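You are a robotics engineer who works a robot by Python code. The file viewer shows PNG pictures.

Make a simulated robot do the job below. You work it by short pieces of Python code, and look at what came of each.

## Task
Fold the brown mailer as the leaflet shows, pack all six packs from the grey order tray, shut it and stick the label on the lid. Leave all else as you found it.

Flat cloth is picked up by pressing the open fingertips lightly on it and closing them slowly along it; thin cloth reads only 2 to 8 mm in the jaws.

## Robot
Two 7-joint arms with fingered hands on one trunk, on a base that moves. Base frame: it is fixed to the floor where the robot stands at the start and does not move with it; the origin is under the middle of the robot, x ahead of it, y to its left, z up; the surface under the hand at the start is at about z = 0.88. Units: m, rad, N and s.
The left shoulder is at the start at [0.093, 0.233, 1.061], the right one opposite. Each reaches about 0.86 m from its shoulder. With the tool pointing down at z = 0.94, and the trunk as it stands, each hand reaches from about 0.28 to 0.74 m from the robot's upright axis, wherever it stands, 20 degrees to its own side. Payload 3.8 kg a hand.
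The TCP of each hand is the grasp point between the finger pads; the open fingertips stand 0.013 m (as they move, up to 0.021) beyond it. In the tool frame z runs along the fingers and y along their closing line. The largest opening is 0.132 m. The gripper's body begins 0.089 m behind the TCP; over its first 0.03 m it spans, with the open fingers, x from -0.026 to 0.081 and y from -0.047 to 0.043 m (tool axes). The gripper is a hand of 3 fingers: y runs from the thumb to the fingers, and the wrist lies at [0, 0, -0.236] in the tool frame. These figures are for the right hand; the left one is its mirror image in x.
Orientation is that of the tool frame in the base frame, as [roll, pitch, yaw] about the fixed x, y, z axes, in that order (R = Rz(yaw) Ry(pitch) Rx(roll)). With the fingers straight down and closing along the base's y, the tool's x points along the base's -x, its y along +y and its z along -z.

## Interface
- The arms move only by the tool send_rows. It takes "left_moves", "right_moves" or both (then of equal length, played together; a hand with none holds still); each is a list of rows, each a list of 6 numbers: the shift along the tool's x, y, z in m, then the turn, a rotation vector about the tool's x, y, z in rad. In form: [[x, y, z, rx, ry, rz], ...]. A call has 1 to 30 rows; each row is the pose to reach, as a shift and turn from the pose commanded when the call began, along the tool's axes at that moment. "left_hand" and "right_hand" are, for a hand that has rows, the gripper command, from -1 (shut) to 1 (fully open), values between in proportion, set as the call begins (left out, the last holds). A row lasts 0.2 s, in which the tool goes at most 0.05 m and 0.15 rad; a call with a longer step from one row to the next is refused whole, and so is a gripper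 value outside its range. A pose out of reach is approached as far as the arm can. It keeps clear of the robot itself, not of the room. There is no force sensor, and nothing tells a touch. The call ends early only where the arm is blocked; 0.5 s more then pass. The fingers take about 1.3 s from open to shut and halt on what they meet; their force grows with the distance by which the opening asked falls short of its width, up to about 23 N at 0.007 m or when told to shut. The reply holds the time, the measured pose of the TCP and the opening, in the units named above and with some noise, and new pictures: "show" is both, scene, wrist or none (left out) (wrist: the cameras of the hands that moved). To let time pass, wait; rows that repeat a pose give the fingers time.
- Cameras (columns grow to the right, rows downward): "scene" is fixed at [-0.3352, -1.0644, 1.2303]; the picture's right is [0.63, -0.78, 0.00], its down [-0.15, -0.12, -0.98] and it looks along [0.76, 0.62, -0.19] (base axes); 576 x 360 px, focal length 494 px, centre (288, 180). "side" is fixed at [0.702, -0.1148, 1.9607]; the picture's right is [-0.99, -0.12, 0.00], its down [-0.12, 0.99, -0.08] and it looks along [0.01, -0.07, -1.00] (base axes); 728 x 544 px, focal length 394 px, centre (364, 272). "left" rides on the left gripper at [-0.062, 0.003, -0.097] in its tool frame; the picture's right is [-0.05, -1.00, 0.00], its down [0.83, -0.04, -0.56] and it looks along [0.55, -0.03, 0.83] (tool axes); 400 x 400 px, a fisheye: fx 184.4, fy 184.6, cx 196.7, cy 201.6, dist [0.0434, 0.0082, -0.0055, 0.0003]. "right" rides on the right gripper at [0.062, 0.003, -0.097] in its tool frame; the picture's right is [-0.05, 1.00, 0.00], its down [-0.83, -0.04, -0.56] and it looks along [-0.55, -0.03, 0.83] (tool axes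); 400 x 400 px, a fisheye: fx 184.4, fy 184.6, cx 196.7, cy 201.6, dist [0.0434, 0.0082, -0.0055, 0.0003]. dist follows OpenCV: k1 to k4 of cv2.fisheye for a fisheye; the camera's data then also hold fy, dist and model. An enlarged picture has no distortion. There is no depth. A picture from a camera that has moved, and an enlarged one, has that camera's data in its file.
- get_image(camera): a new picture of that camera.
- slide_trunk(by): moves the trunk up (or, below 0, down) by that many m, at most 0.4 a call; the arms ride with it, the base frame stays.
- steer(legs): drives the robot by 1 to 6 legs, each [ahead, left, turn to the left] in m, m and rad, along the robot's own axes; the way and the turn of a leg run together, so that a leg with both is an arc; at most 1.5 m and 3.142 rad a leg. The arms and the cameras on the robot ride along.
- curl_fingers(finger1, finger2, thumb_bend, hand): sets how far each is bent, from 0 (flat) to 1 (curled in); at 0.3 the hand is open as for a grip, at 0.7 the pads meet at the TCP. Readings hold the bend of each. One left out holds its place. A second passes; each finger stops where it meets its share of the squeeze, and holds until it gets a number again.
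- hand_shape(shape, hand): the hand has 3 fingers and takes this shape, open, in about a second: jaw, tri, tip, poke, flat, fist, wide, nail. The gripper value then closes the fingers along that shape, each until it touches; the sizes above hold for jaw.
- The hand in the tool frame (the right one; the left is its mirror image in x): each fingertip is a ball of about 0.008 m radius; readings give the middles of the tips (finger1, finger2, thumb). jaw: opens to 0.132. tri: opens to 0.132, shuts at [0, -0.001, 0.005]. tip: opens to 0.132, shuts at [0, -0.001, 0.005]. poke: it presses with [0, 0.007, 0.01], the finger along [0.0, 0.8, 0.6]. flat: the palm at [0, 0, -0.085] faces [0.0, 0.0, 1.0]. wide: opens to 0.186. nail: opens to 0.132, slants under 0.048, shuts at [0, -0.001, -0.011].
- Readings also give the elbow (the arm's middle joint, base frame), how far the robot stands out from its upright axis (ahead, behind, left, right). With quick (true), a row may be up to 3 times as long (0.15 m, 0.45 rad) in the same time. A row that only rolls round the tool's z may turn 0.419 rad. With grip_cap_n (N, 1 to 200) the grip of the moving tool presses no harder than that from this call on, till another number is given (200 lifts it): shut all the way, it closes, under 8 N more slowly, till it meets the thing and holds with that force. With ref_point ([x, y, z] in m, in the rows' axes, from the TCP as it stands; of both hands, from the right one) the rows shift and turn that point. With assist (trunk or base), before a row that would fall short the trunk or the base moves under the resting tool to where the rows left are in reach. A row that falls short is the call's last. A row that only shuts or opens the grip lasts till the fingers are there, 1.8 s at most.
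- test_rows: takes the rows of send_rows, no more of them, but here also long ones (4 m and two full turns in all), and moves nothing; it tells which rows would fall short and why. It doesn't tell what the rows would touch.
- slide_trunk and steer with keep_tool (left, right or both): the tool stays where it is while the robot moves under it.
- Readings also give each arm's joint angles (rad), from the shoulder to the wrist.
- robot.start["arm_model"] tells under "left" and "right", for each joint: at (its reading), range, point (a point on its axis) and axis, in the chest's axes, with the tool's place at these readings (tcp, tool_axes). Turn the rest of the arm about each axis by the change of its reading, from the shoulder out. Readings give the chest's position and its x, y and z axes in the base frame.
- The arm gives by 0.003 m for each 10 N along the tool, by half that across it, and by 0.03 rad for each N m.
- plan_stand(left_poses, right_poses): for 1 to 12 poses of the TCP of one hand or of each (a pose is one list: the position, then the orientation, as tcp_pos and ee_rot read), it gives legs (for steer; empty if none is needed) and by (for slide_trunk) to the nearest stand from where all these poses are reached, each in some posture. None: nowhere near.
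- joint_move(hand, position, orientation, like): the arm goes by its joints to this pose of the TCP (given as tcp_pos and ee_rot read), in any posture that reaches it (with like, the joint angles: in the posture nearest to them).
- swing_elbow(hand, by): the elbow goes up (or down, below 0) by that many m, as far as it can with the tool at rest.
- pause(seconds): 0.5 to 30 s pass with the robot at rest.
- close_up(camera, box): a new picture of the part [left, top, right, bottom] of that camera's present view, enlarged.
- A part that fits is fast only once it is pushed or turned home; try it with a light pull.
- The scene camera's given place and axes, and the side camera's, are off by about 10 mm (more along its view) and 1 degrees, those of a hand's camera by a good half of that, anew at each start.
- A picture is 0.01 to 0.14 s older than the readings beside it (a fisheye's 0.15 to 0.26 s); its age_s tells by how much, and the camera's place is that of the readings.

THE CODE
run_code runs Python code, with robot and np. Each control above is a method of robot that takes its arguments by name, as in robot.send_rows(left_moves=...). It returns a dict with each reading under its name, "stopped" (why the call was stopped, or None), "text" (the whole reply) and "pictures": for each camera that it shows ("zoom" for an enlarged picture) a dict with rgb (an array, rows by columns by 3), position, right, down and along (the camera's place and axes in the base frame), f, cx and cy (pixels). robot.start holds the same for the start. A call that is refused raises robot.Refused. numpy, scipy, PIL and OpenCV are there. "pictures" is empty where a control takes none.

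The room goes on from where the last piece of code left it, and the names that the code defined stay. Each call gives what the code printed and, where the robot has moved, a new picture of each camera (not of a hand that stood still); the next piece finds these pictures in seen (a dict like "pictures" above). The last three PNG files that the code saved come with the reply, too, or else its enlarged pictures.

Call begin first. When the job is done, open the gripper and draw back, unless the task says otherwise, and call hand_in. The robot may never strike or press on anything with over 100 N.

Request:
begin()

```text
The code runs in /workdir/runs/start0.
t: 0.0
left_tcp_pos: [0.4683, 0.1759, 1.0884]
left_ee_rot: [3.14, 0.0, 3.141]
left_width: 0.1318
left_shape: jaw
left_bend: [0.3, 0.3, 0.3]
left_fingertips: [[-0.0117, 0.0738, 0.0054], [0.0121, 0.0733, 0.0044], [0.0001, -0.0743, 0.0034]]
left_joint angles: [2.342, 1.187, -1.077, 1.663, -1.129, 2.011, -0.422]
left_elbow: [0.3353, 0.4076, 1.188]
right_tcp_pos: [0.4982, -0.2266, 1.0724]
right_ee_rot: [-3.141, 0.0, 3.142]
right_width: 0.1318
right_shape: jaw
right_bend: [0.3, 0.3, 0.3]
right_fingertips: [[0.0116, 0.0736, 0.0049], [-0.0117, 0.0734, 0.0046], [0.0004, -0.0741, 0.0036]]
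right_joint angles: [2.274, 1.264, -1.089, 1.599, 1.934, -2.011, -0.604]
right_elbow: [0.3245, -0.4319, 1.1712]
trunk travel left (down, up): [-0.35, 0.132]
robot x, y, heading: [0.0014, -0.0027, 0.001]
stands out: [0.555, 0.28, 0.479, 0.501]
chest position: [0.0468, 0.0004, 1.0495]
chest axes: [[0.874, 0.0, -0.4859], [0.0, 1.0, 0.0], [0.4859, 0.0, 0.874]]
at 0 s; pictures: scene, right, left, side
```

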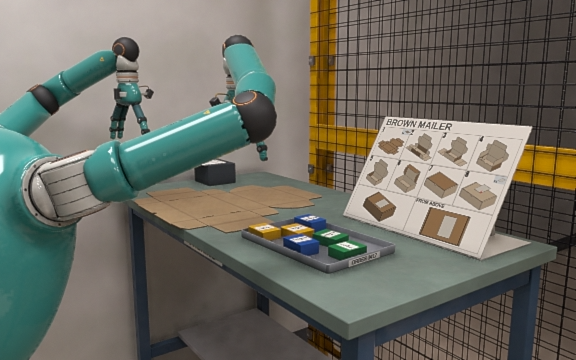

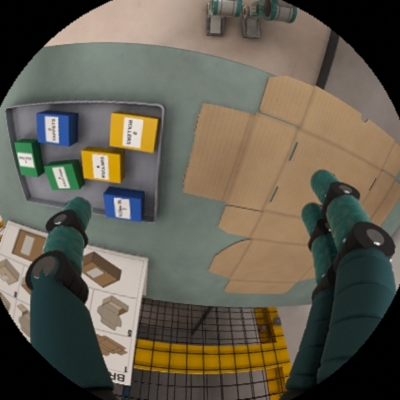

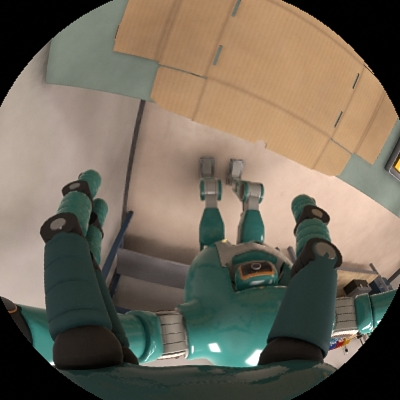

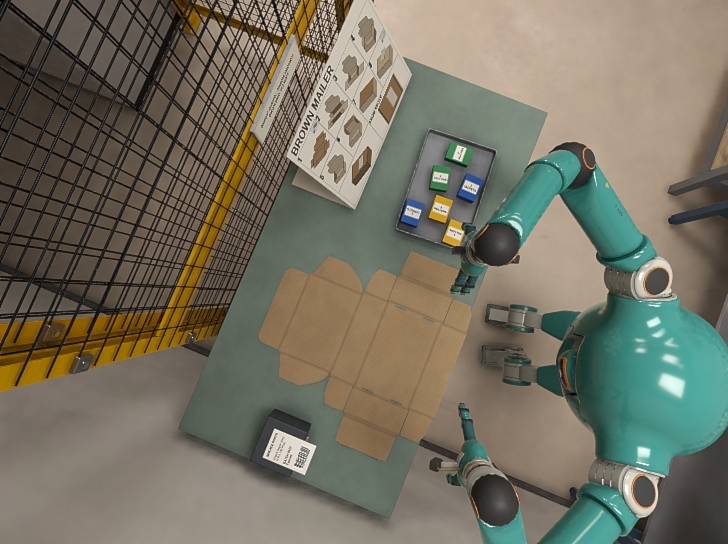

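```python
from PIL import Image
def sv(p,name): Image.fromarray(np.asarray(p['rgb']).astype('uint8')).save(name)
r=robot.close_up(camera='scene',box=[340,110,540,260]); sv(r['pictures']['zoom'],'a.png'); print(r['pictures']['zoom']['rgb'].shape)
r=robot.close_up(camera='side',box=[240,235,490,485]); sv(r['pictures']['zoom'],'b.png')
r=robot.close_up(camera='side',box=[280,0,420,220]); sv(r['pictures']['zoom'],'c.png')
print(robot.start.keys()); print(robot.start['arm_model'])
print({k:v for k,v in robot.start['pictures']['side'].items() if k!='rgb'})
```

```text
(360, 576, 3)
dict_keys(['stopped', 'text', 't', 'left_tcp_pos', 'left_ee_rot', 'left_width', 'left_shape', 'left_bend', 'left_fingertips', 'left_joint angles', 'left_elbow', 'right_tcp_pos', 'right_ee_rot', 'right_width', 'right_shape', 'right_bend', 'right_fingertips', 'right_joint angles', 'right_elbow', 'trunk travel left (down, up)', 'robot x, y, heading', 'stands out', 'chest position', 'chest axes', 'pictures', 'arm_model'])
{'left': {'at': [2.34171, 1.18665, -1.07757, 1.66278, -1.1287, 2.00992, -0.42307], 'range': [[-1.15192, 2.96706], [-0.40143, 2.56563], [-2.56563, 2.56563], [0.03491, 2.51327], [-2.86234, 2.86234], [-2.00713, 2.00713], [-3.00197, 3.00197]], 'point': [[0.02, 0.1739, 0.0], [0.0346, 0.2327, 0.0331], [0.0785, 0.2917, 0.0959], [0.1855, 0.4066, 0.2607], [0.2105, 0.3438, 0.3341], [0.2342, 0.1768, 0.4458], [0.261, 0.1768, 0.3978]], 'axis': [[0.0, -0.9553, -0.2955], [-0.6968, -0.212, 0.6853], [-0.4533, -0.6102, -0.6497], [0.8769, -0.1748, -0.4477], [-0.1174, 0.8255, -0.5521], [0.7964, 0.4104, 0.4442], [-0.487, -0.0001, 0.8734]], 'slides': [False, False, False, False, False, False, False], 'tcp': [0.3493, 0.1768, 0.2394], 'tool_axes': [[-0.8734, 0.0002, -0.487], [0.0001, 1.0, 0.0002], [0.487, 0.0001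, -0.8734]]}, 'right': {'at': [2.27469, 1.26379, -1.08856, 1.59907, 1.93313, -2.0101, -0.60371], 'range': [[-1.15192, 2.96706], [-0.40143, 2.56563], [-2.56563, 2.56563], [0.03491, 2.51327], [-2.86234, 2.86234], [-2.00713, 2.00713], [-3.00197, 3.00197]], 'point': [[0.02, -0.1739, 0.0], [0.0356, -0.233, 0.0321], [0.0776, -0.2983, 0.0897], [0.1833, -0.4293, 0.2429], [0.2194, -0.3777, 0.3202], [0.2684, -0.2269, 0.446], [0.2952, -0.2269, 0.3979]], 'axis': [[0.0, -0.9553, 0.2955], [0.6472, -0.2253, -0.7283], [0.4348, -0.6756, 0.5954], [-0.8638, -0.126, 0.4878], [0.2422, 0.7452, 0.6213], [0.7192, -0.5677, 0.4005], [0.4864, -0.0002, -0.8738]], 'slides': [False, False, False, False, False, False, False], 'tcp': [0.3834, -0.227, 0.2395], 'tool_axes': [[-0.8738, 0.0, -0.4864], [0.0001, 1.0, -0.0002], [0.4864, -0.0002, -0.8738]]}}
{'position': array([ 0.702 , -0.1148,  1.9607]), 'right': array([-0.9931, -0.1174,  0.    ]), 'down': array([-0.117 ,  0.9903, -0.0753]), 'along': array([ 0.0088, -0.0748, -0.9972]), 'f': 393.7, 'cx': 364.0, 'cy': 272.0, 'age_s': 0.025}
at 0 s; pictures: a.png, b.png, c.png
```

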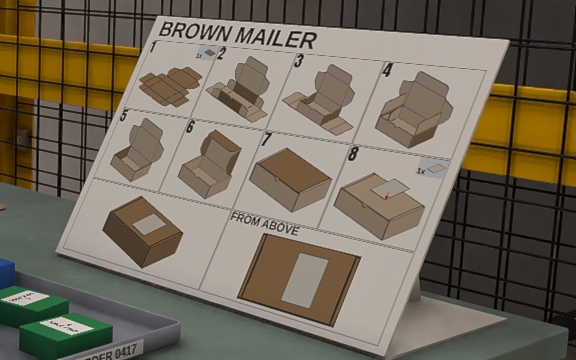

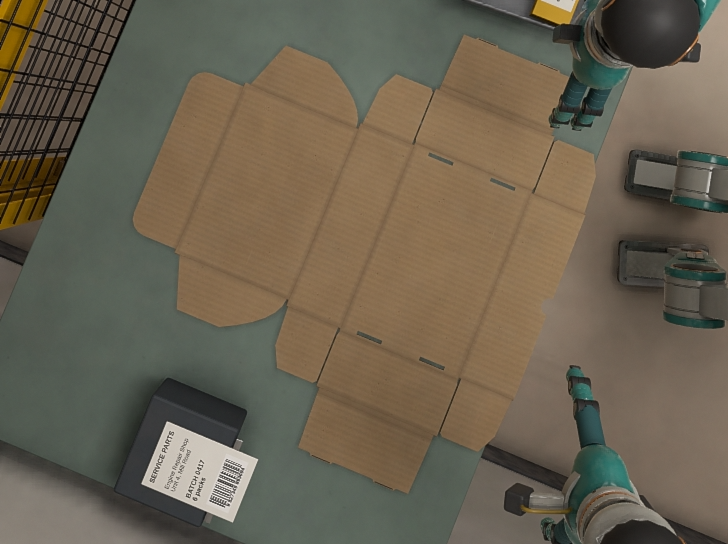

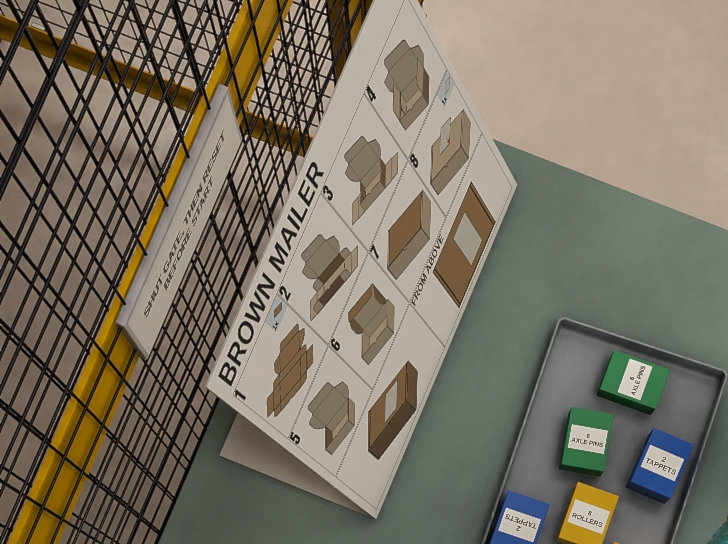

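```python
ims=[]
for b in [[372,120,452,170],[432,125,512,175],[360,150,440,200],[420,160,500,210],[350,180,430,230],[412,195,492,245]]:
    r=robot.close_up(camera='scene',box=b); ims.append(r['pictures']['zoom']['rgb'])
for i in range(3):
    im=np.vstack(ims[2*i:2*i+2]); Image.fromarray(im).resize((1152,1440),Image.LANCZOS).save(f'l{i}.png')
```

```text
at 0 s; pictures: l0.png, l1.png, l2.png
```

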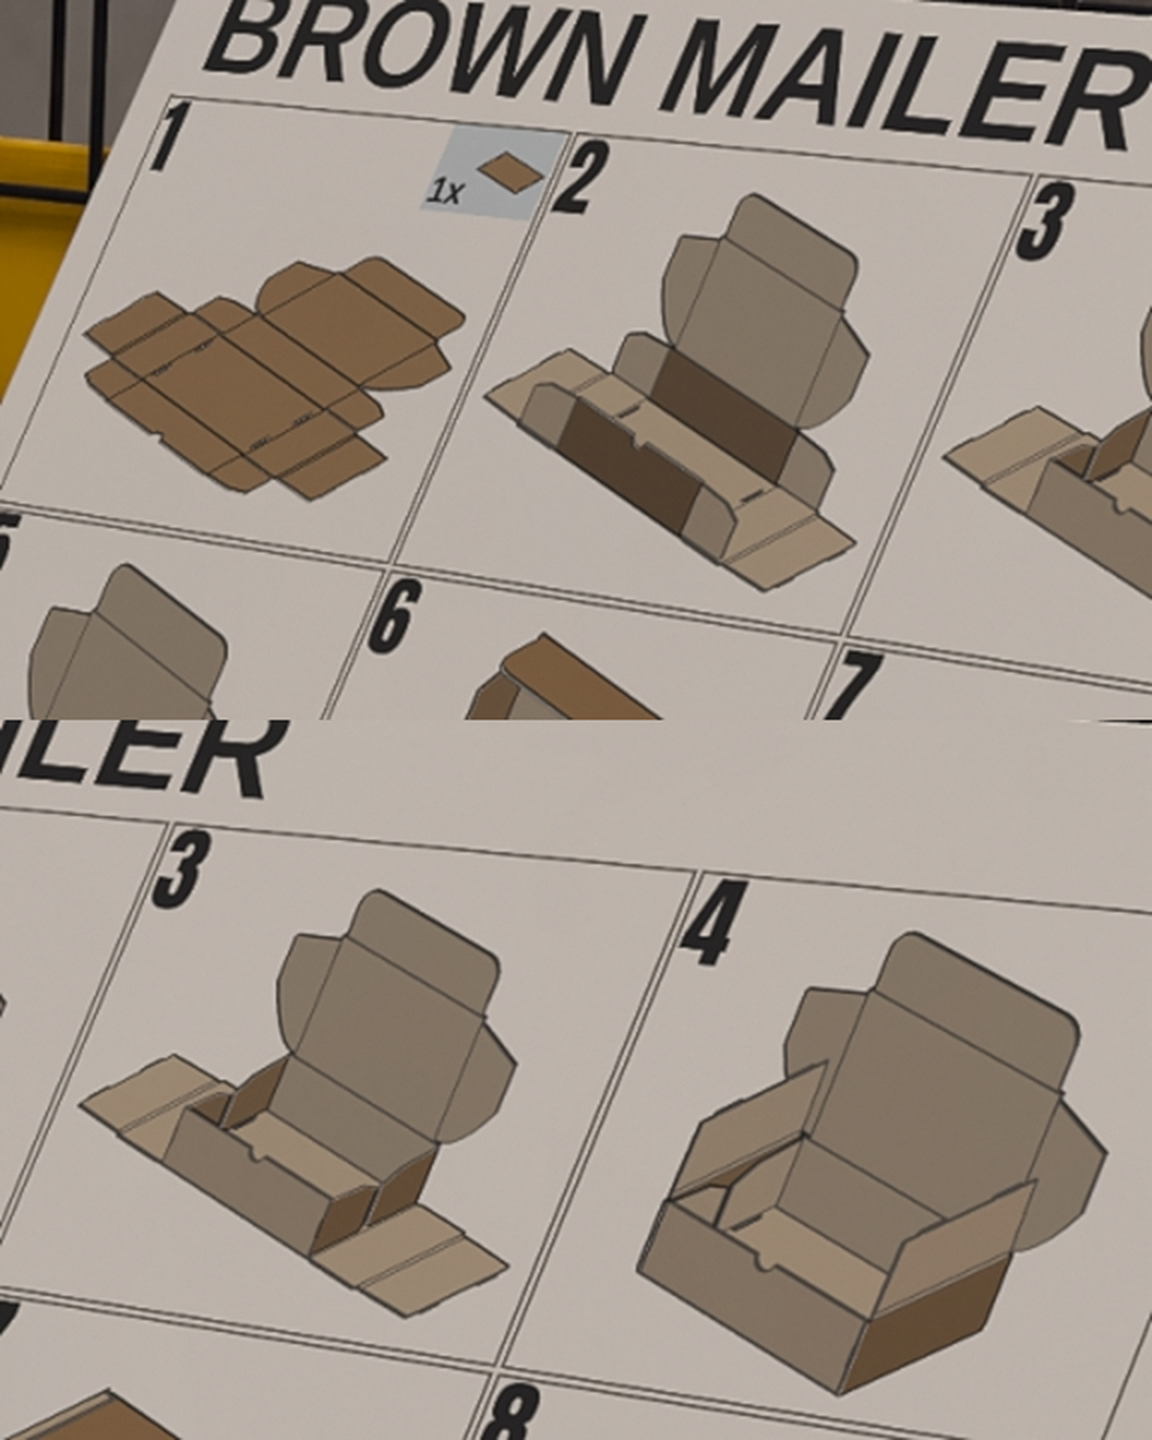

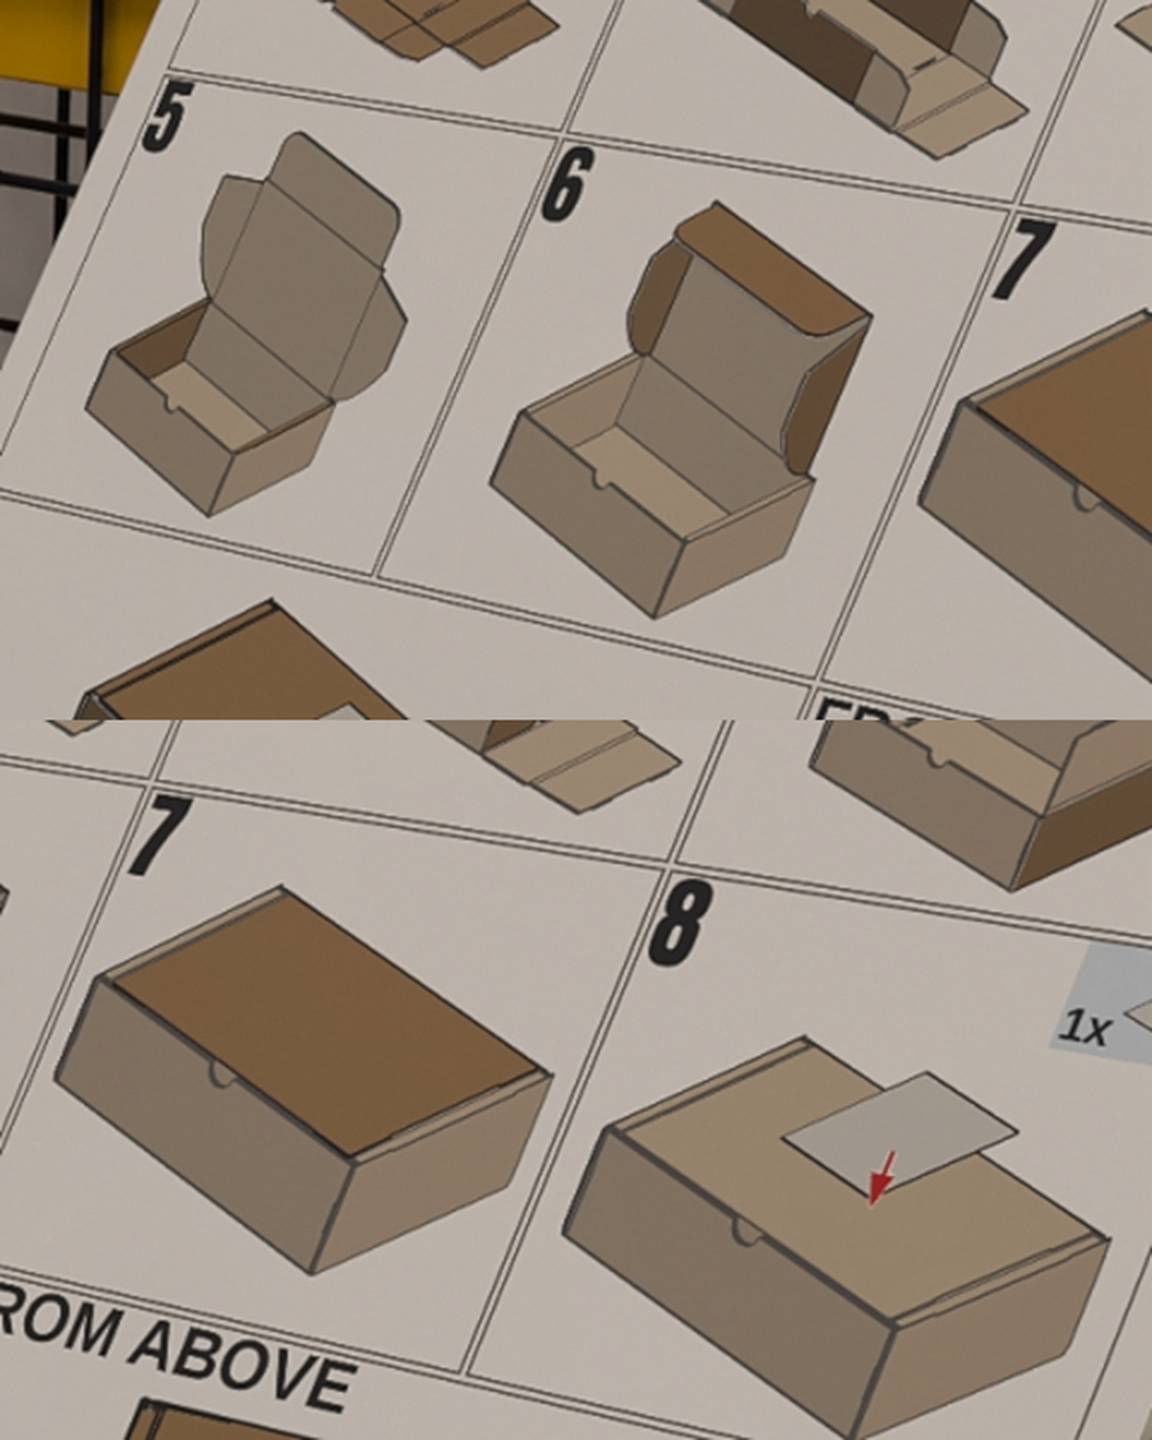

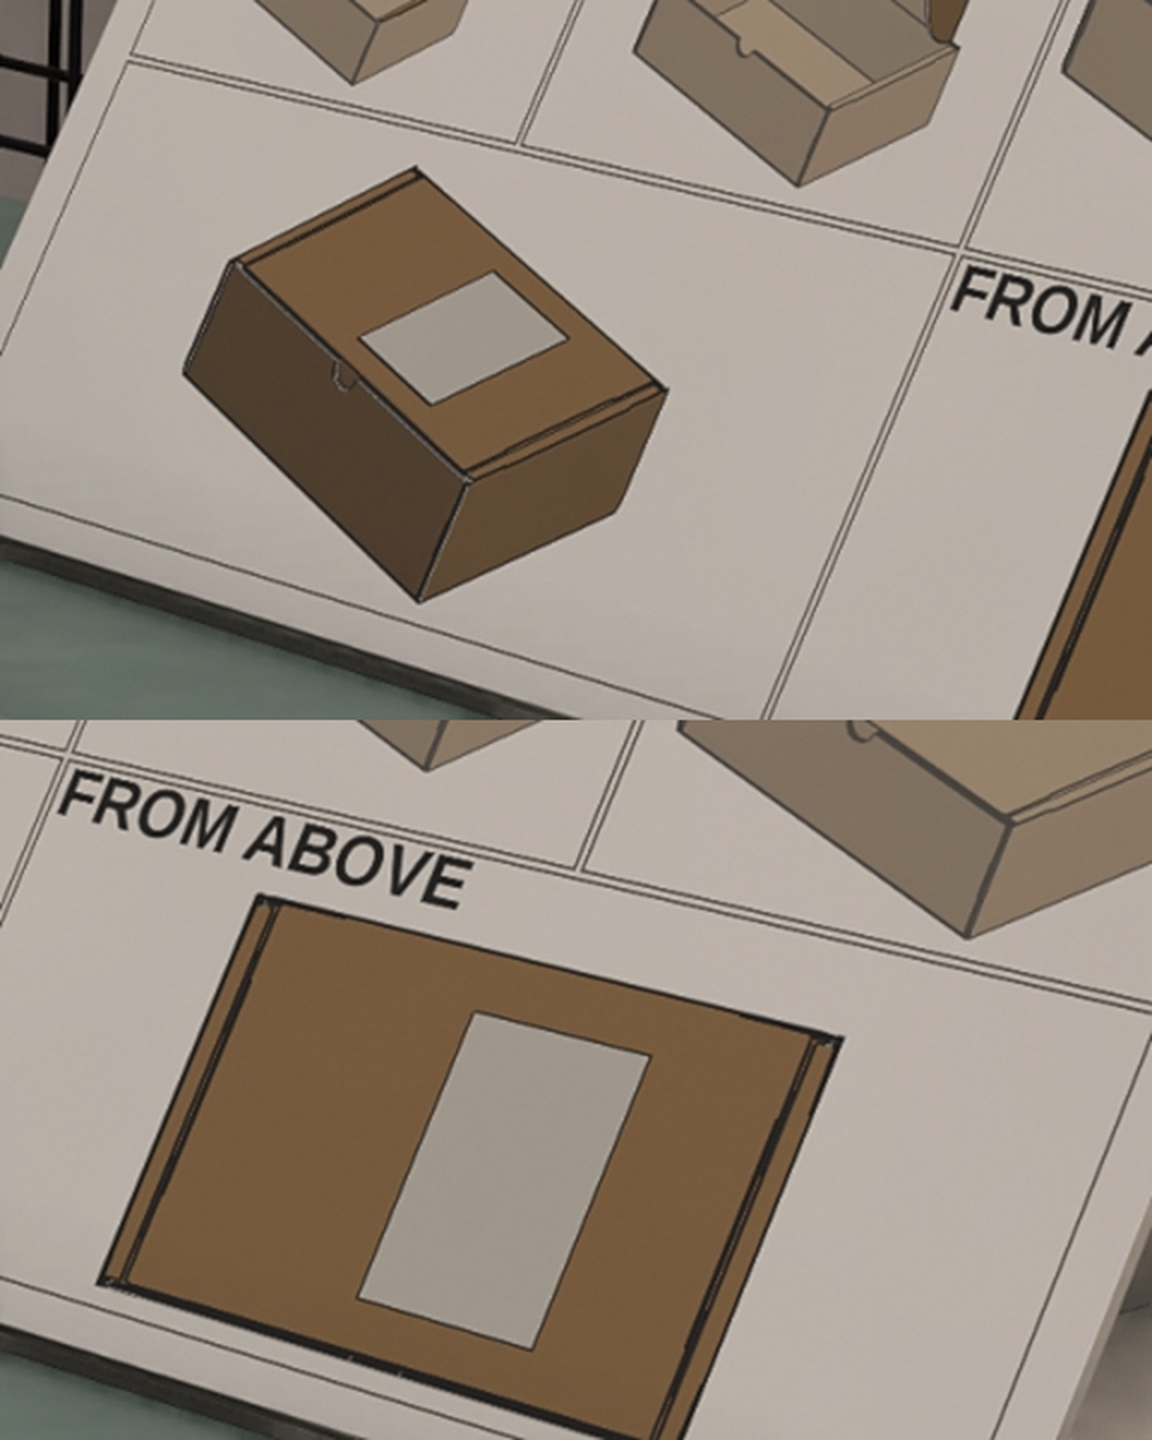

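```python
import cv2
from scipy.spatial.transform import Rotation as Rot
np.set_printoptions(precision=4,suppress=True,linewidth=160)
def ray(p,u,v):
    if p.get('dist') is not None and p.get('model','')!='' and 'dist' in p:
        K=np.array([[p['f'],0,p['cx']],[0,p.get('fy',p['f']),p['cy']],[0,0,1.]])
        x,y=cv2.fisheye.undistortPoints(np.array([[[u,v]]],float),K,np.array(p['dist'],float))[0,0]
    else:
        x=(u-p['cx'])/p['f']; y=(v-p['cy'])/p.get('fy',p['f'])
    d=np.array(p['right'])*x+np.array(p['down'])*y+np.array(p['along'])
    return np.array(p['position']),d/np.linalg.norm(d)
def onz(p,u,v,z):
    o,d=ray(p,u,v); return o+d*(z-o[2])/d[2]
def zoom(cam,box,name=None):
    p=robot.close_up(camera=cam,box=box)['pictures']['zoom']
    if name: sv(p,name)
    return p
z1=zoom('side',[330,240,490,360],'a.png')
z2=zoom('side',[310,350,470,470],'b.png')
z3=zoom('side',[235,390,355,480],'c.png')
print({k:v for k,v in z1.items() if k!='rgb'})
print({k:v for k,v in robot.start['pictures']['left'].items() if k!='rgb'})
```

```text
{'position': array([ 0.702 , -0.1148,  1.9607]), 'right': array([-0.9931, -0.1174,  0.    ]), 'down': array([-0.117 ,  0.9903, -0.0753]), 'along': array([ 0.0088, -0.0748, -0.9972]), 'f': 1784.7, 'cx': 155.5, 'cy': 145.1, 'age_s': 0.025}
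{'position': array([0.5303, 0.1799, 1.1853]), 'right': array([ 0.0524, -0.9987,  0.0001]), 'down': array([-0.8324, -0.0436,  0.5523]), 'along': array([-0.5515, -0.029 , -0.8337]), 'f': 184.4, 'cx': 196.7, 'cy': 201.6, 'fy': 184.6, 'dist': array([ 0.0434,  0.0082, -0.0055,  0.0003]), 'model': 'fisheye', 'age_s': 0.17}
at 0 s; pictures: a.png, b.png, c.png
```

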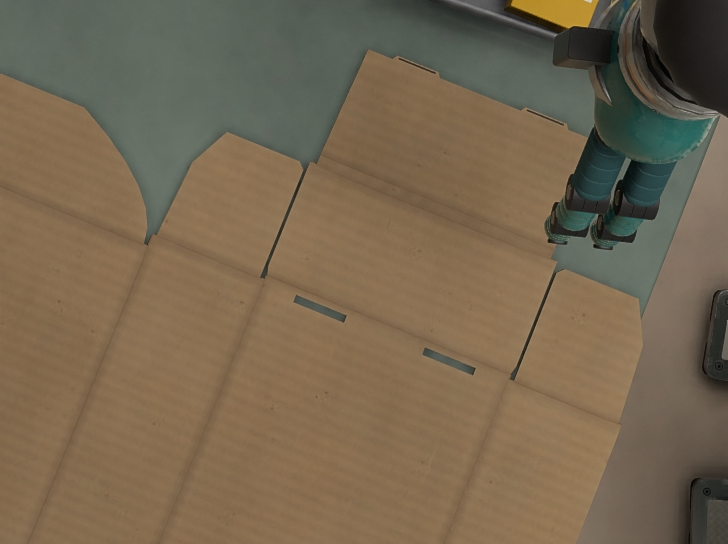

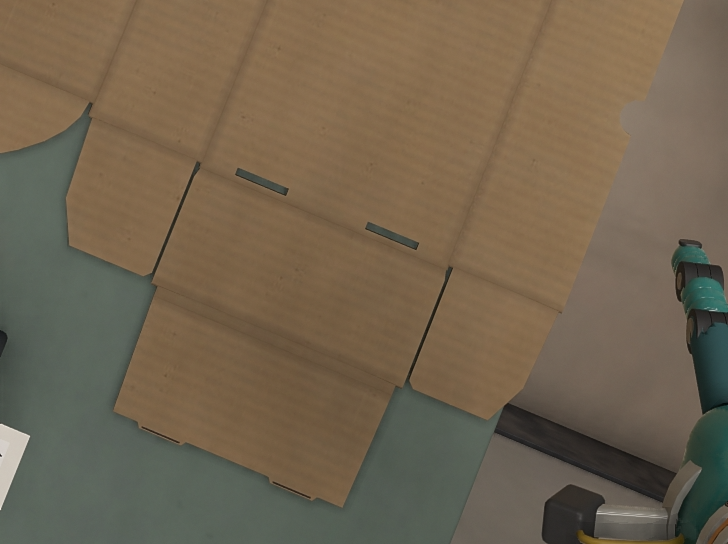

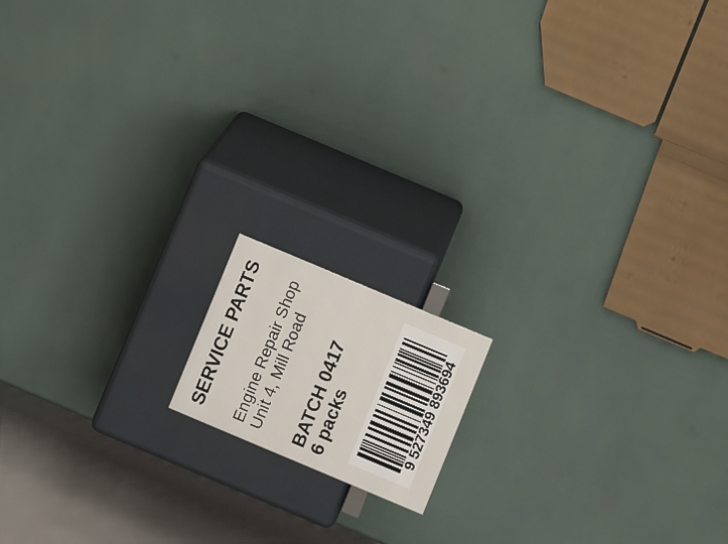

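```python
Z=0.882
z4=zoom('side',[250,245,410,365],'a.png')
z5=zoom('side',[250,300,410,420],'b.png')
P={}
for n,(p,u,v) in dict(baseBR=(z1,264,278),baseFR=(z1,513,379),baseBL=(z2,198,163),baseFL=(z2,450,267),
   frontR=(z1,620,424),frontL=(z2,562,312),backR=(z1,148,243),backL=(z2,90,104),
   sideRb=(z1,310,162),sideRf=(z1,557,261),innerRb=(z1,369,50),sideLb=(z2,152,282),sideLf=(z2,403,387),innerLb=(z2,114,411),innerLf=(z2,343,507),
   earFL1=(z2,488,420),earFL2=(z2,523,388),earFL3=(z2,411,385),earBL1=(z2,69,245),earBL2=(z2,66,200),earBL3=(z2,145,276),
   slotL1=(z2,262,182),slotL2=(z2,392,236),slotR1=(z1,320,309),slotR2=(z1,449,361),
   tedge1=(z2,452,543),tedge2=(z1,718,120)).items():
    P[n]=onz(p,u,v,Z)
c=(P['baseBR']+P['baseFR']+P['baseBL']+P['baseFL'])/4
ey=(P['baseBL']+P['baseFL']-P['baseBR']-P['baseFR']); ey/=np.linalg.norm(ey); ex=np.array([ey[1],-ey[0],0])
print(c,ex,ey,np.degrees(np.arctan2(ex[1],ex[0])))
for n in P: print(n,P[n],np.array([(P[n]-c)@ex,(P[n]-c)@ey]))
```

```text
[0.5929 0.0158 0.882 ] [ 0.9623 -0.2718  0.    ] [0.2718 0.9623 0.    ] -15.773338341902864
baseBR [ 0.6371 -0.1236  0.882 ] [ 0.0805 -0.1222]
baseFR [ 0.4819 -0.0811  0.882 ] [-0.0805 -0.1234]
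baseBL [0.7038 0.1128 0.882 ] [0.0803 0.1235]
baseFL [0.5488 0.1552 0.882 ] [-0.0803  0.1221]
frontR [ 0.4155 -0.062   0.882 ] [-0.1496 -0.1231]
frontL [0.4804 0.1732 0.882 ] [-0.1511  0.1209]
backR [ 0.7091 -0.1363  0.882 ] [ 0.1531 -0.1149]
backL [0.7717 0.0862 0.882 ] [0.1529 0.1163]
sideRb [ 0.6174 -0.1965  0.882 ] [ 0.0813 -0.1977]
sideRf [ 0.4628 -0.1545  0.882 ] [-0.0789 -0.1993]
innerRb [ 0.5893 -0.2686  0.882 ] [ 0.0738 -0.2747]
sideLb [0.7225 0.1844 0.882 ] [0.0789 0.1975]
sideLf [0.5687 0.2269 0.882 ] [-0.0807  0.1966]
innerLb [0.7357 0.2605 0.882 ] [0.0709 0.2743]
innerLf [0.596  0.2989 0.882 ] [-0.074   0.2732]
earFL1 [0.5171 0.2398 0.882 ] [-0.1338  0.1949]
earFL2 [0.4986 0.2192 0.882 ] [-0.146   0.1701]
earFL3 [0.5642 0.2253 0.882 ] [-0.0846  0.1937]
earBL1 [0.7739 0.169  0.882 ] [0.1325 0.1966]
earBL2 [0.7789 0.1433 0.882 ] [0.1443 0.1733]
earBL3 [0.7271 0.1815 0.882 ] [0.0841 0.1959]
slotL1 [0.6648 0.1193 0.882 ] [0.041  0.1192]
slotL2 [0.5848 0.1414 0.882 ] [-0.0419  0.1187]
slotR1 [ 0.6016 -0.1091  0.882 ] [ 0.0423 -0.1178]
slotR2 [ 0.5212 -0.0873  0.882 ] [-0.041  -0.1187]
tedge1 [0.5305 0.3116 0.882 ] [-0.1405  0.2677]
tedge2 [ 0.3744 -0.2509  0.882 ] [-0.1378 -0.3161]
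at 0 s; pictures: a.png, b.png
```

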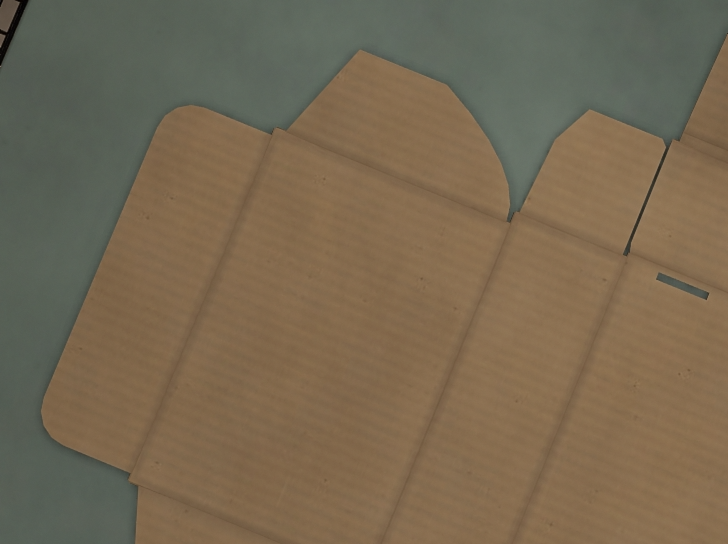

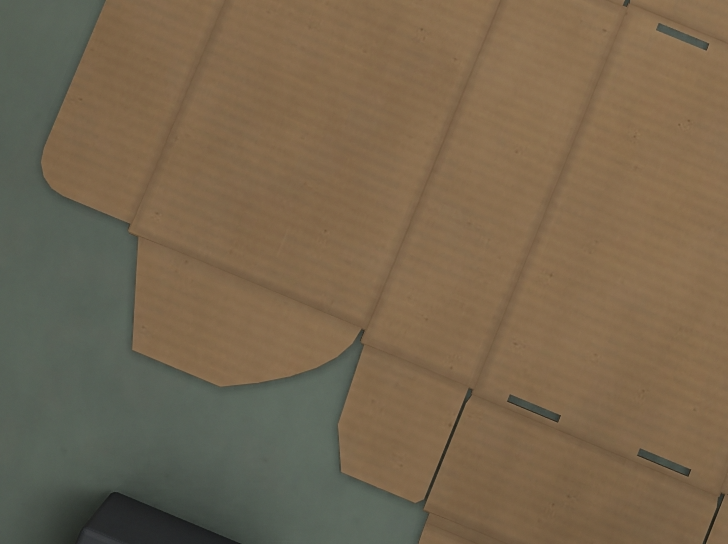

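```python
def loc(p): return np.array([(p-c)@ex,(p-c)@ey])
for n,(p,u,v) in dict(lidFR=(z4,275,128),lidFL=(z4,129,481),flapR1=(z4,360,50),flapR2=(z4,447,84),flapR0=(z4,289,131),tuckR=(z4,160,122),tuckL=(z4,42,405),tuckR2=(z4,205,106),flapL1=(z5,133,350),flapL2=(z5,222,386)).items():
    q=onz(p,u,v,Z); print(n,q,loc(q))
S=robot.start['pictures']
for n,(u,v) in dict(t1=(179,429),t2=(389,518),t3=(547,111),t4=(408,58),tray1=(396,227),tray2=(429,128),tray3=(496,150),leaf1=(354,209),leaf2=(292,183)).items():
    q=onz(S['side'],u,v,0.88); print(n,q,loc(q))
print('left cam slots')
for u,v in [(218,55),(237,7),(339,119),(356,80),(205,92),(330,141)]:
    q=onz(S['left'],u,v,Z); print(q,loc(q))
print('right cam slots')
for u,v in [(293,152),(273,192),(372,184)]:
    q=onz(S['right'],u,v,Z); print(q,loc(q))
Image.fromarray(S['left']['rgb']).resize((1200,1200),Image.LANCZOS).save('a.png')
Image.fromarray(S['right']['rgb']).resize((1200,1200),Image.LANCZOS).save('b.png')
zoom('scene',[120,150,330,280],'c.png');
```

```text
lidFR [ 0.8574 -0.175   0.882 ] [ 0.3064 -0.1118]
lidFL [0.917  0.0448 0.882 ] [0.304 0.116]
flapR1 [ 0.8122 -0.2283  0.882 ] [ 0.2773 -0.1753]
flapR2 [ 0.7571 -0.2139  0.882 ] [ 0.2205 -0.1764]
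flapR0 [ 0.8488 -0.1742  0.882 ] [ 0.2979 -0.1134]
tuckR [ 0.9271 -0.1705  0.882 ] [ 0.3722 -0.0884]
tuckL [0.9748 0.0063 0.882 ] [0.3701 0.0947]
tuckR2 [ 0.9013 -0.1833  0.882 ] [ 0.3509 -0.1078]
flapL1 [0.9054 0.1133 0.882 ] [0.2742 0.1788]
flapL2 [0.8502 0.1279 0.882 ] [0.2171 0.1778]
t1 [1.1531 0.28   0.88  ] [0.4673 0.4065]
t2 [0.5702 0.4405 0.88  ] [-0.1373  0.4025]
t3 [ 0.2491 -0.7123  0.88  ] [-0.1329 -0.7942]
t4 [ 0.6584 -0.8225  0.88  ] [ 0.2909 -0.789 ]
tray1 [ 0.638  -0.3307  0.88  ] [ 0.1376 -0.3213]
tray2 [ 0.5768 -0.6235  0.88  ] [ 0.1582 -0.6196]
tray3 [ 0.3825 -0.582   0.88  ] [-0.04   -0.6325]
leaf1 [ 0.7599 -0.3674  0.88  ] [ 0.2648 -0.3234]
leaf2 [ 0.9411 -0.4204  0.88  ] [ 0.4537 -0.3252]
left cam slots
[0.5902 0.1515 0.882 ] [-0.0395  0.1299]
[0.673  0.1284 0.882 ] [0.0465 0.1301]
[ 0.5273 -0.0853  0.882 ] [-0.0357 -0.1151]
[ 0.6104 -0.107   0.882 ] [ 0.0502 -0.1135]
[0.5309 0.1672 0.882 ] [-0.1008  0.1288]
[ 0.4816 -0.0779  0.882 ] [-0.0816 -0.1204]
right cam slots
[ 0.5337 -0.06    0.882 ] [-0.0364 -0.0891]
[ 0.6143 -0.0863  0.882 ] [ 0.0484 -0.0924]
[0.6001 0.1853 0.882 ] [-0.0391  0.1651]
at 0 s; pictures: a.png, b.png, c.png
```

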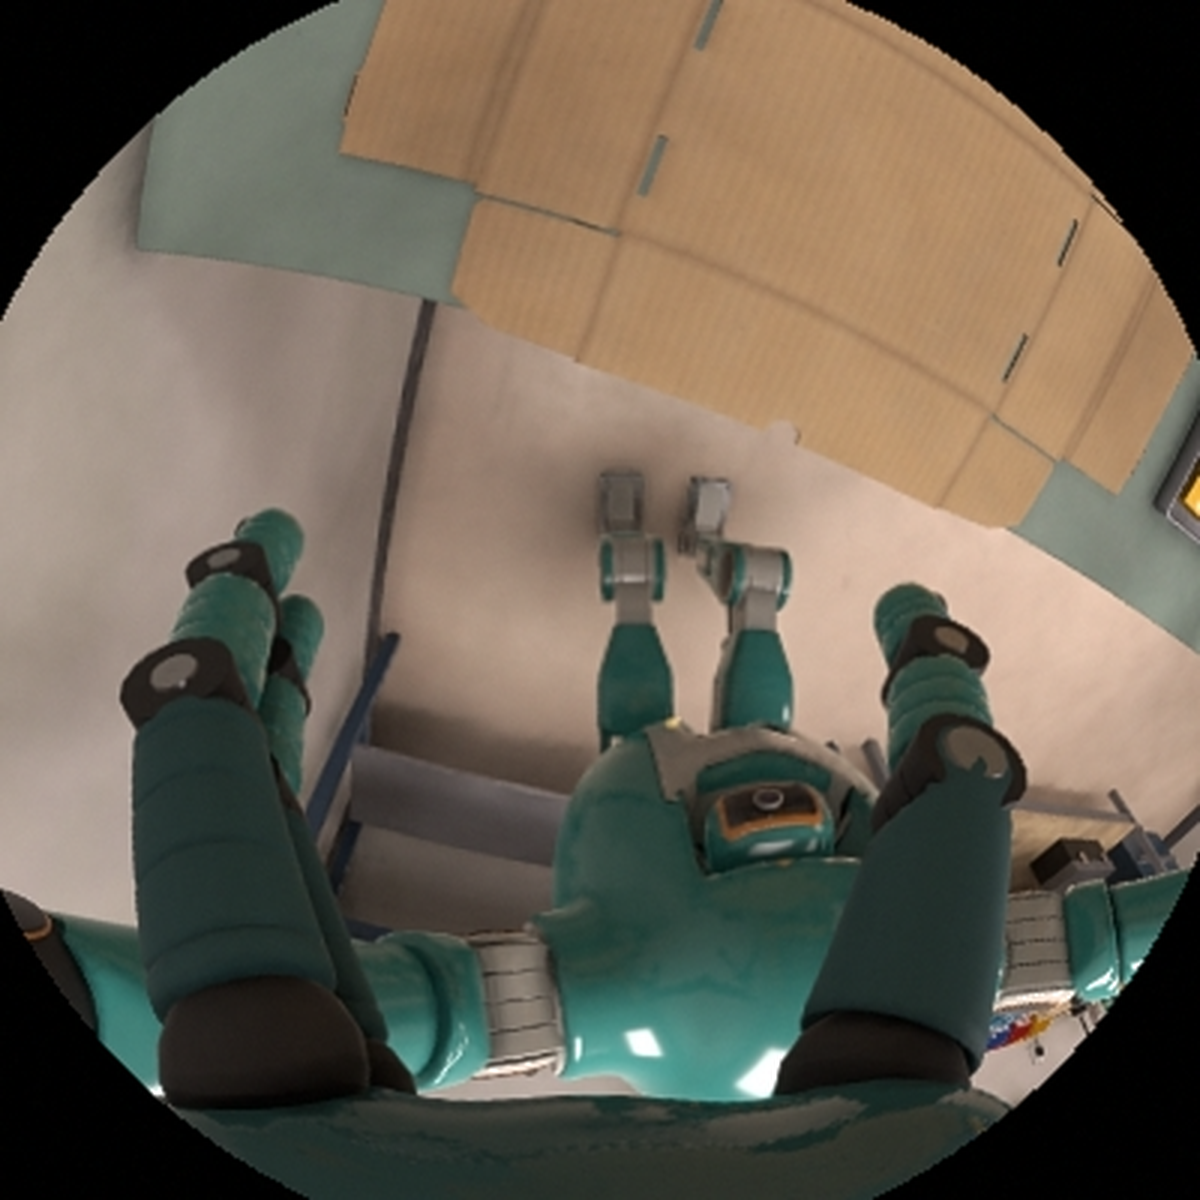

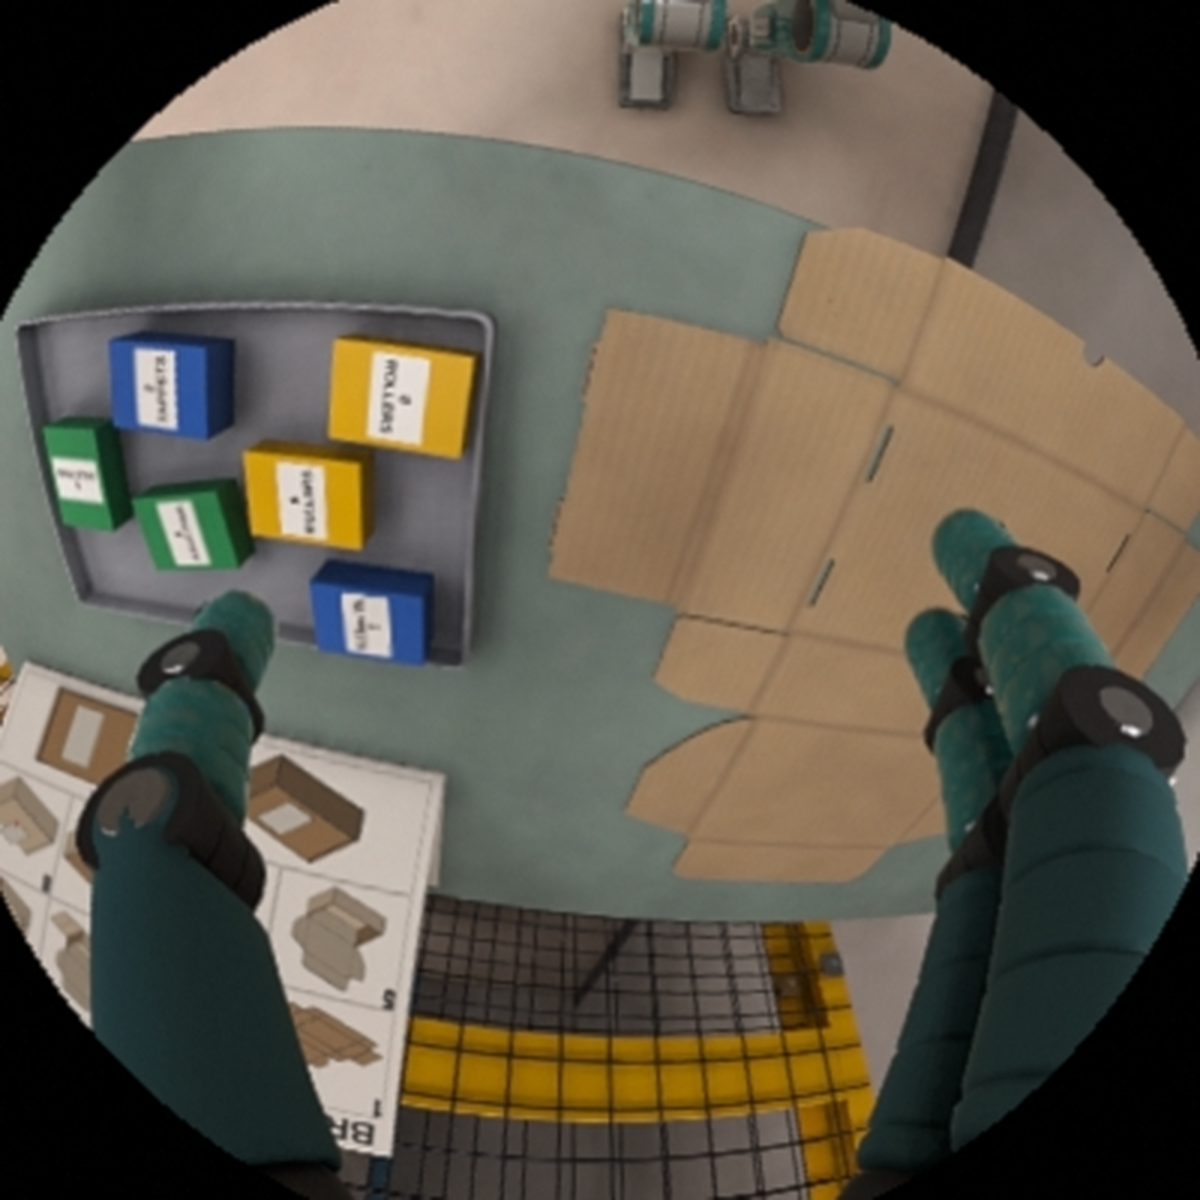

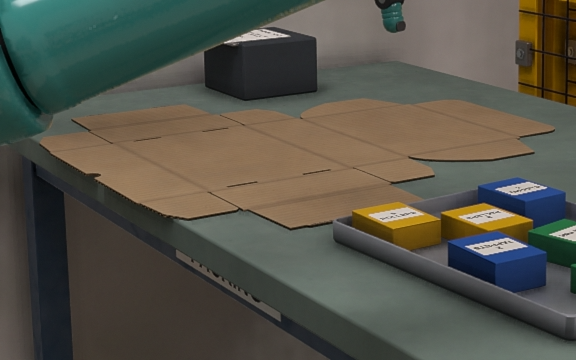

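```python
for u,v in [(500,402),(670,468)]:
    q=onz(z2,u,v,0.0); print('skirt bottom',q,loc(q))
for u,v in [(436,305),(385,635)]:
    q=onz(S['left'],u/3,v/3,0.0); print('skirt bottom L',q,loc(q))
for sh in ['poke','flat','fist','nail','tip','jaw']:
    r=robot.hand_shape(shape=sh,hand='left'); print(sh,r['left_fingertips'],r['left_bend'],r['left_width'])
    p=zoom('scene',[100,70,180,150]); globals()['im_'+sh]=p['rgb']
print(r['text'])
W=np.vstack([np.hstack([im_poke,im_flat]),np.hstack([im_fist,im_nail]),np.hstack([im_tip,im_jaw])]); Image.fromarray(W).save('a.png')
```

```text
skirt bottom [0.3552 0.5097 0.    ] [-0.363   0.4107]
skirt bottom [0.1682 0.5563 0.    ] [-0.5557  0.4047]
skirt bottom L [0.4668 0.4936 0.    ] [-0.2512  0.4255]
skirt bottom L [-0.3843  0.7037  0.    ] [-1.1274  0.3963]
poke [[-0.0125, 0.0143, -0.0181], [0.0122, 0.014, -0.0186], [-0.0001, 0.0275, -0.0136]] [0.73, 0.73, 1.0] 0.0
flat [[-0.0119, 0.0114, 0.014], [0.0122, 0.0119, 0.0143], [-0.0002, 0.0192, 0.0029]] [0.64, 0.64, 0.16] 0.1258
fist [[-0.0119, -0.0354, -0.0749], [0.0123, -0.0347, -0.0752], [0.0, 0.01, -0.0048]] [1.0, 1.0, 0.92] 0.0
nail [[-0.0121, -0.0455, -0.0294], [0.0127, -0.0449, -0.0297], [-0.0002, -0.0268, 0.0129]] [0.97, 0.97, 0.31] 0.0582
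tip [[-0.0121, -0.0434, -0.0279], [0.0123, -0.0437, -0.026], [0.0003, -0.0269, 0.0132]] [0.96, 0.96, 0.32] 0.0582
jaw [[-0.0111, -0.0433, -0.0273], [0.0123, -0.0437, -0.026], [0.0003, -0.0269, 0.0132]] [0.96, 0.96, 0.32] 0.0582
t: 6.4
left_tcp_pos: [0.4683, 0.1759, 1.0884]
left_ee_rot: [3.14, 0.0, 3.141]
left_width: 0.0582
left_shape: jaw
left_bend: [0.96, 0.96, 0.32]
left_fingertips: [[-0.0111, -0.0433, -0.0273], [0.0123, -0.0437, -0.026], [0.0003, -0.0269, 0.0132]]
left_joint angles: [2.342, 1.187, -1.077, 1.663, -1.129, 2.011, -0.422]
left_elbow: [0.3353, 0.4076, 1.188]
right_tcp_pos: [0.4981, -0.2266, 1.0724]
right_ee_rot: [-3.141, 0.0, 3.142]
right_width: 0.1318
right_shape: jaw
right_bend: [0.3, 0.3, 0.3]
right_fingertips: [[0.0116, 0.0736, 0.0049], [-0.0117, 0.0734, 0.0046], [0.0004, -0.0741, 0.0036]]
right_joint angles: [2.274, 1.264, -1.089, 1.599, 1.934, -2.011, -0.604]
right_elbow: [0.3245, -0.4319, 1.1712]
trunk travel left (down, up): [-0.35, 0.132]
robot x, y, heading: [0.0014, -0.0027, 0.001]
stands out: [0.555, 0.28, 0.479, 0.501]
chest position: [0.0468, 0.0004, 1.0495]
chest axes: [[0.874, 0.0, -0.4859], [0.0, 1.0, 0.0], [0.4859, 0.0, 0.874]]
at 7 s; pictures: scene, left, side, a.png
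```

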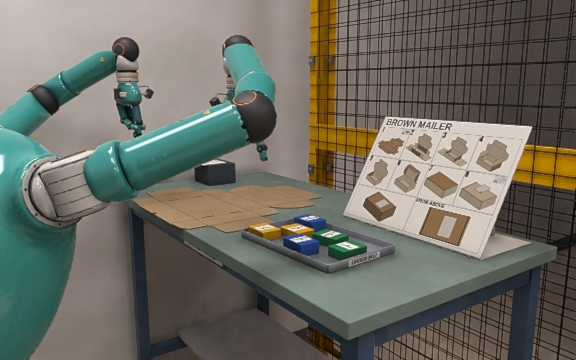

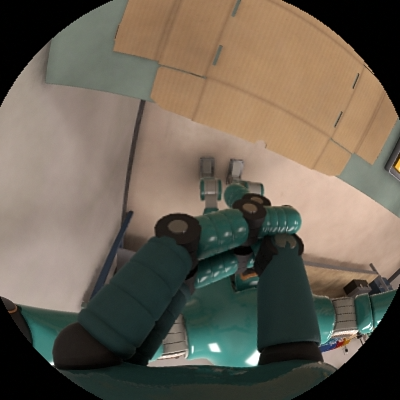

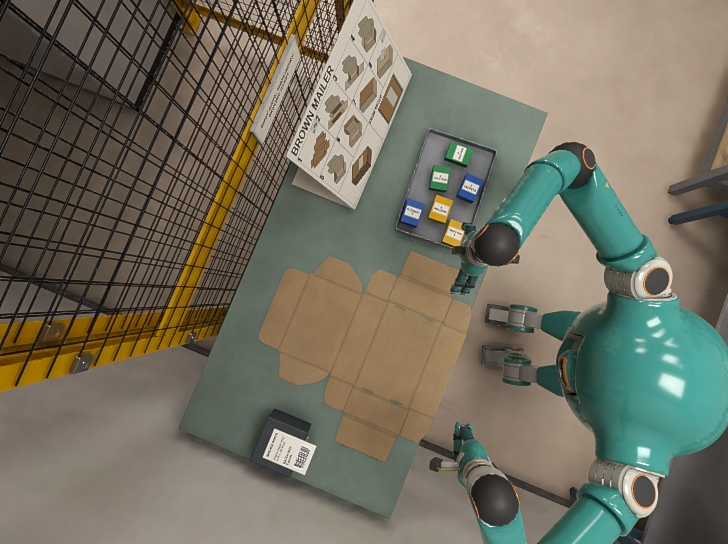

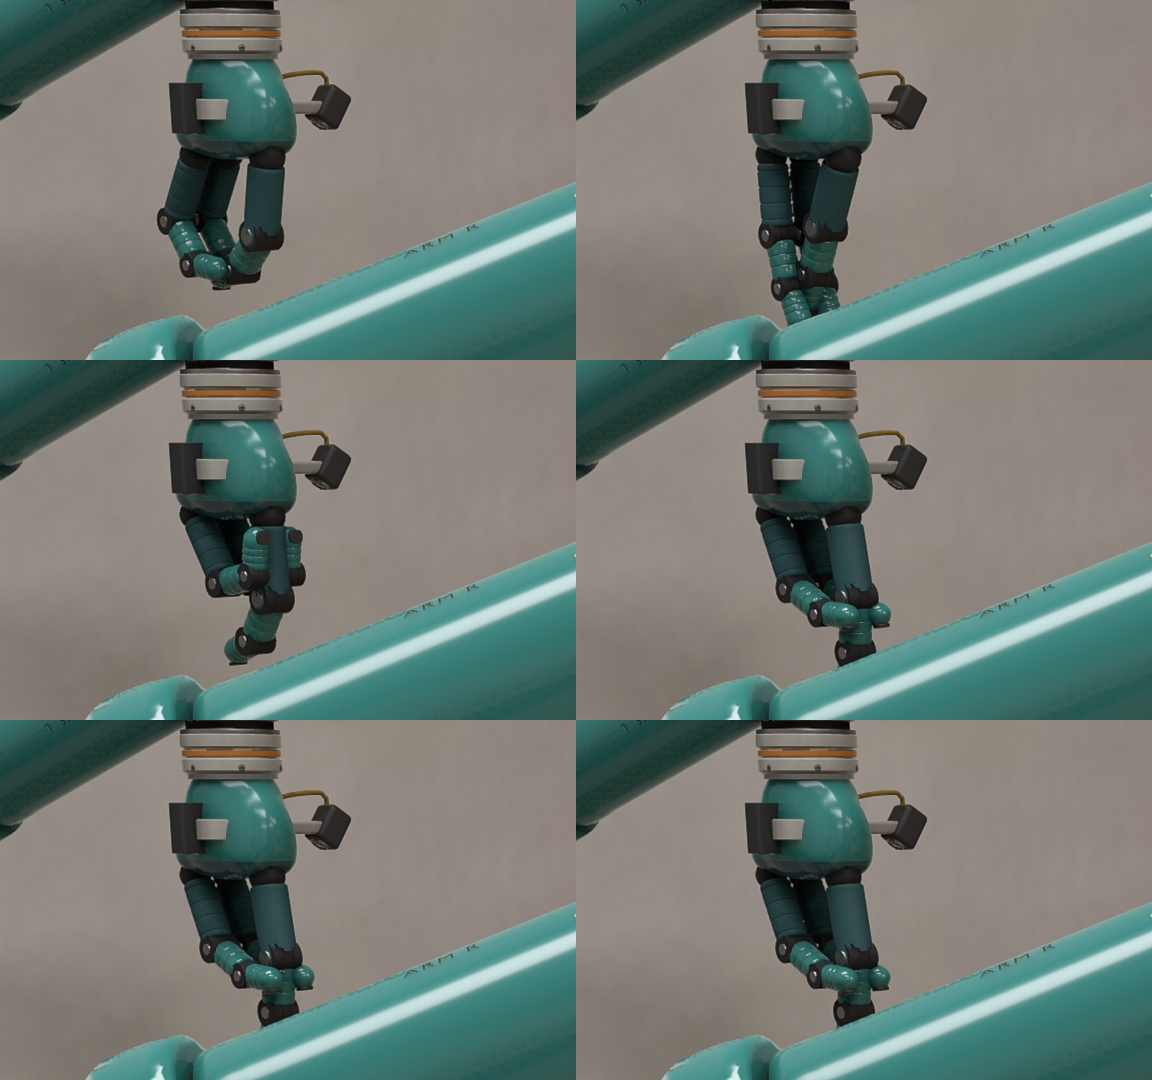

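```python
def fs(r,h): print(h,r[h+'_bend'],r[h+'_fingertips'],r[h+'_width'],r['stopped'])
r=robot.curl_fingers(thumb_bend=0.0,hand='left'); fs(r,'left')
r=robot.curl_fingers(finger1=0.2,finger2=0.2,hand='left'); fs(r,'left')
r=robot.pause(seconds=1); fs(r,'left')
zoom('scene',[100,70,180,150],'a.png');
```

```text
left [0.32, 0.34, 0.32] [[-0.013, 0.0711, 0.0053], [0.0119, 0.0675, 0.0087], [0.0003, -0.0616, 0.009]] 0.1191 None
left [0.2, 0.2, 0.0] [[-0.0119, 0.0836, -0.0004], [0.012, 0.0846, 0.0004], [0.0002, -0.0964, -0.0085]] 0.1653 None
left [0.2, 0.2, 0.0] [[-0.0119, 0.0836, -0.0004], [0.012, 0.0846, 0.0004], [-0.0002, -0.0952, -0.0087]] 0.1653 None
at 12 s; pictures: scene, left, side, a.png
```

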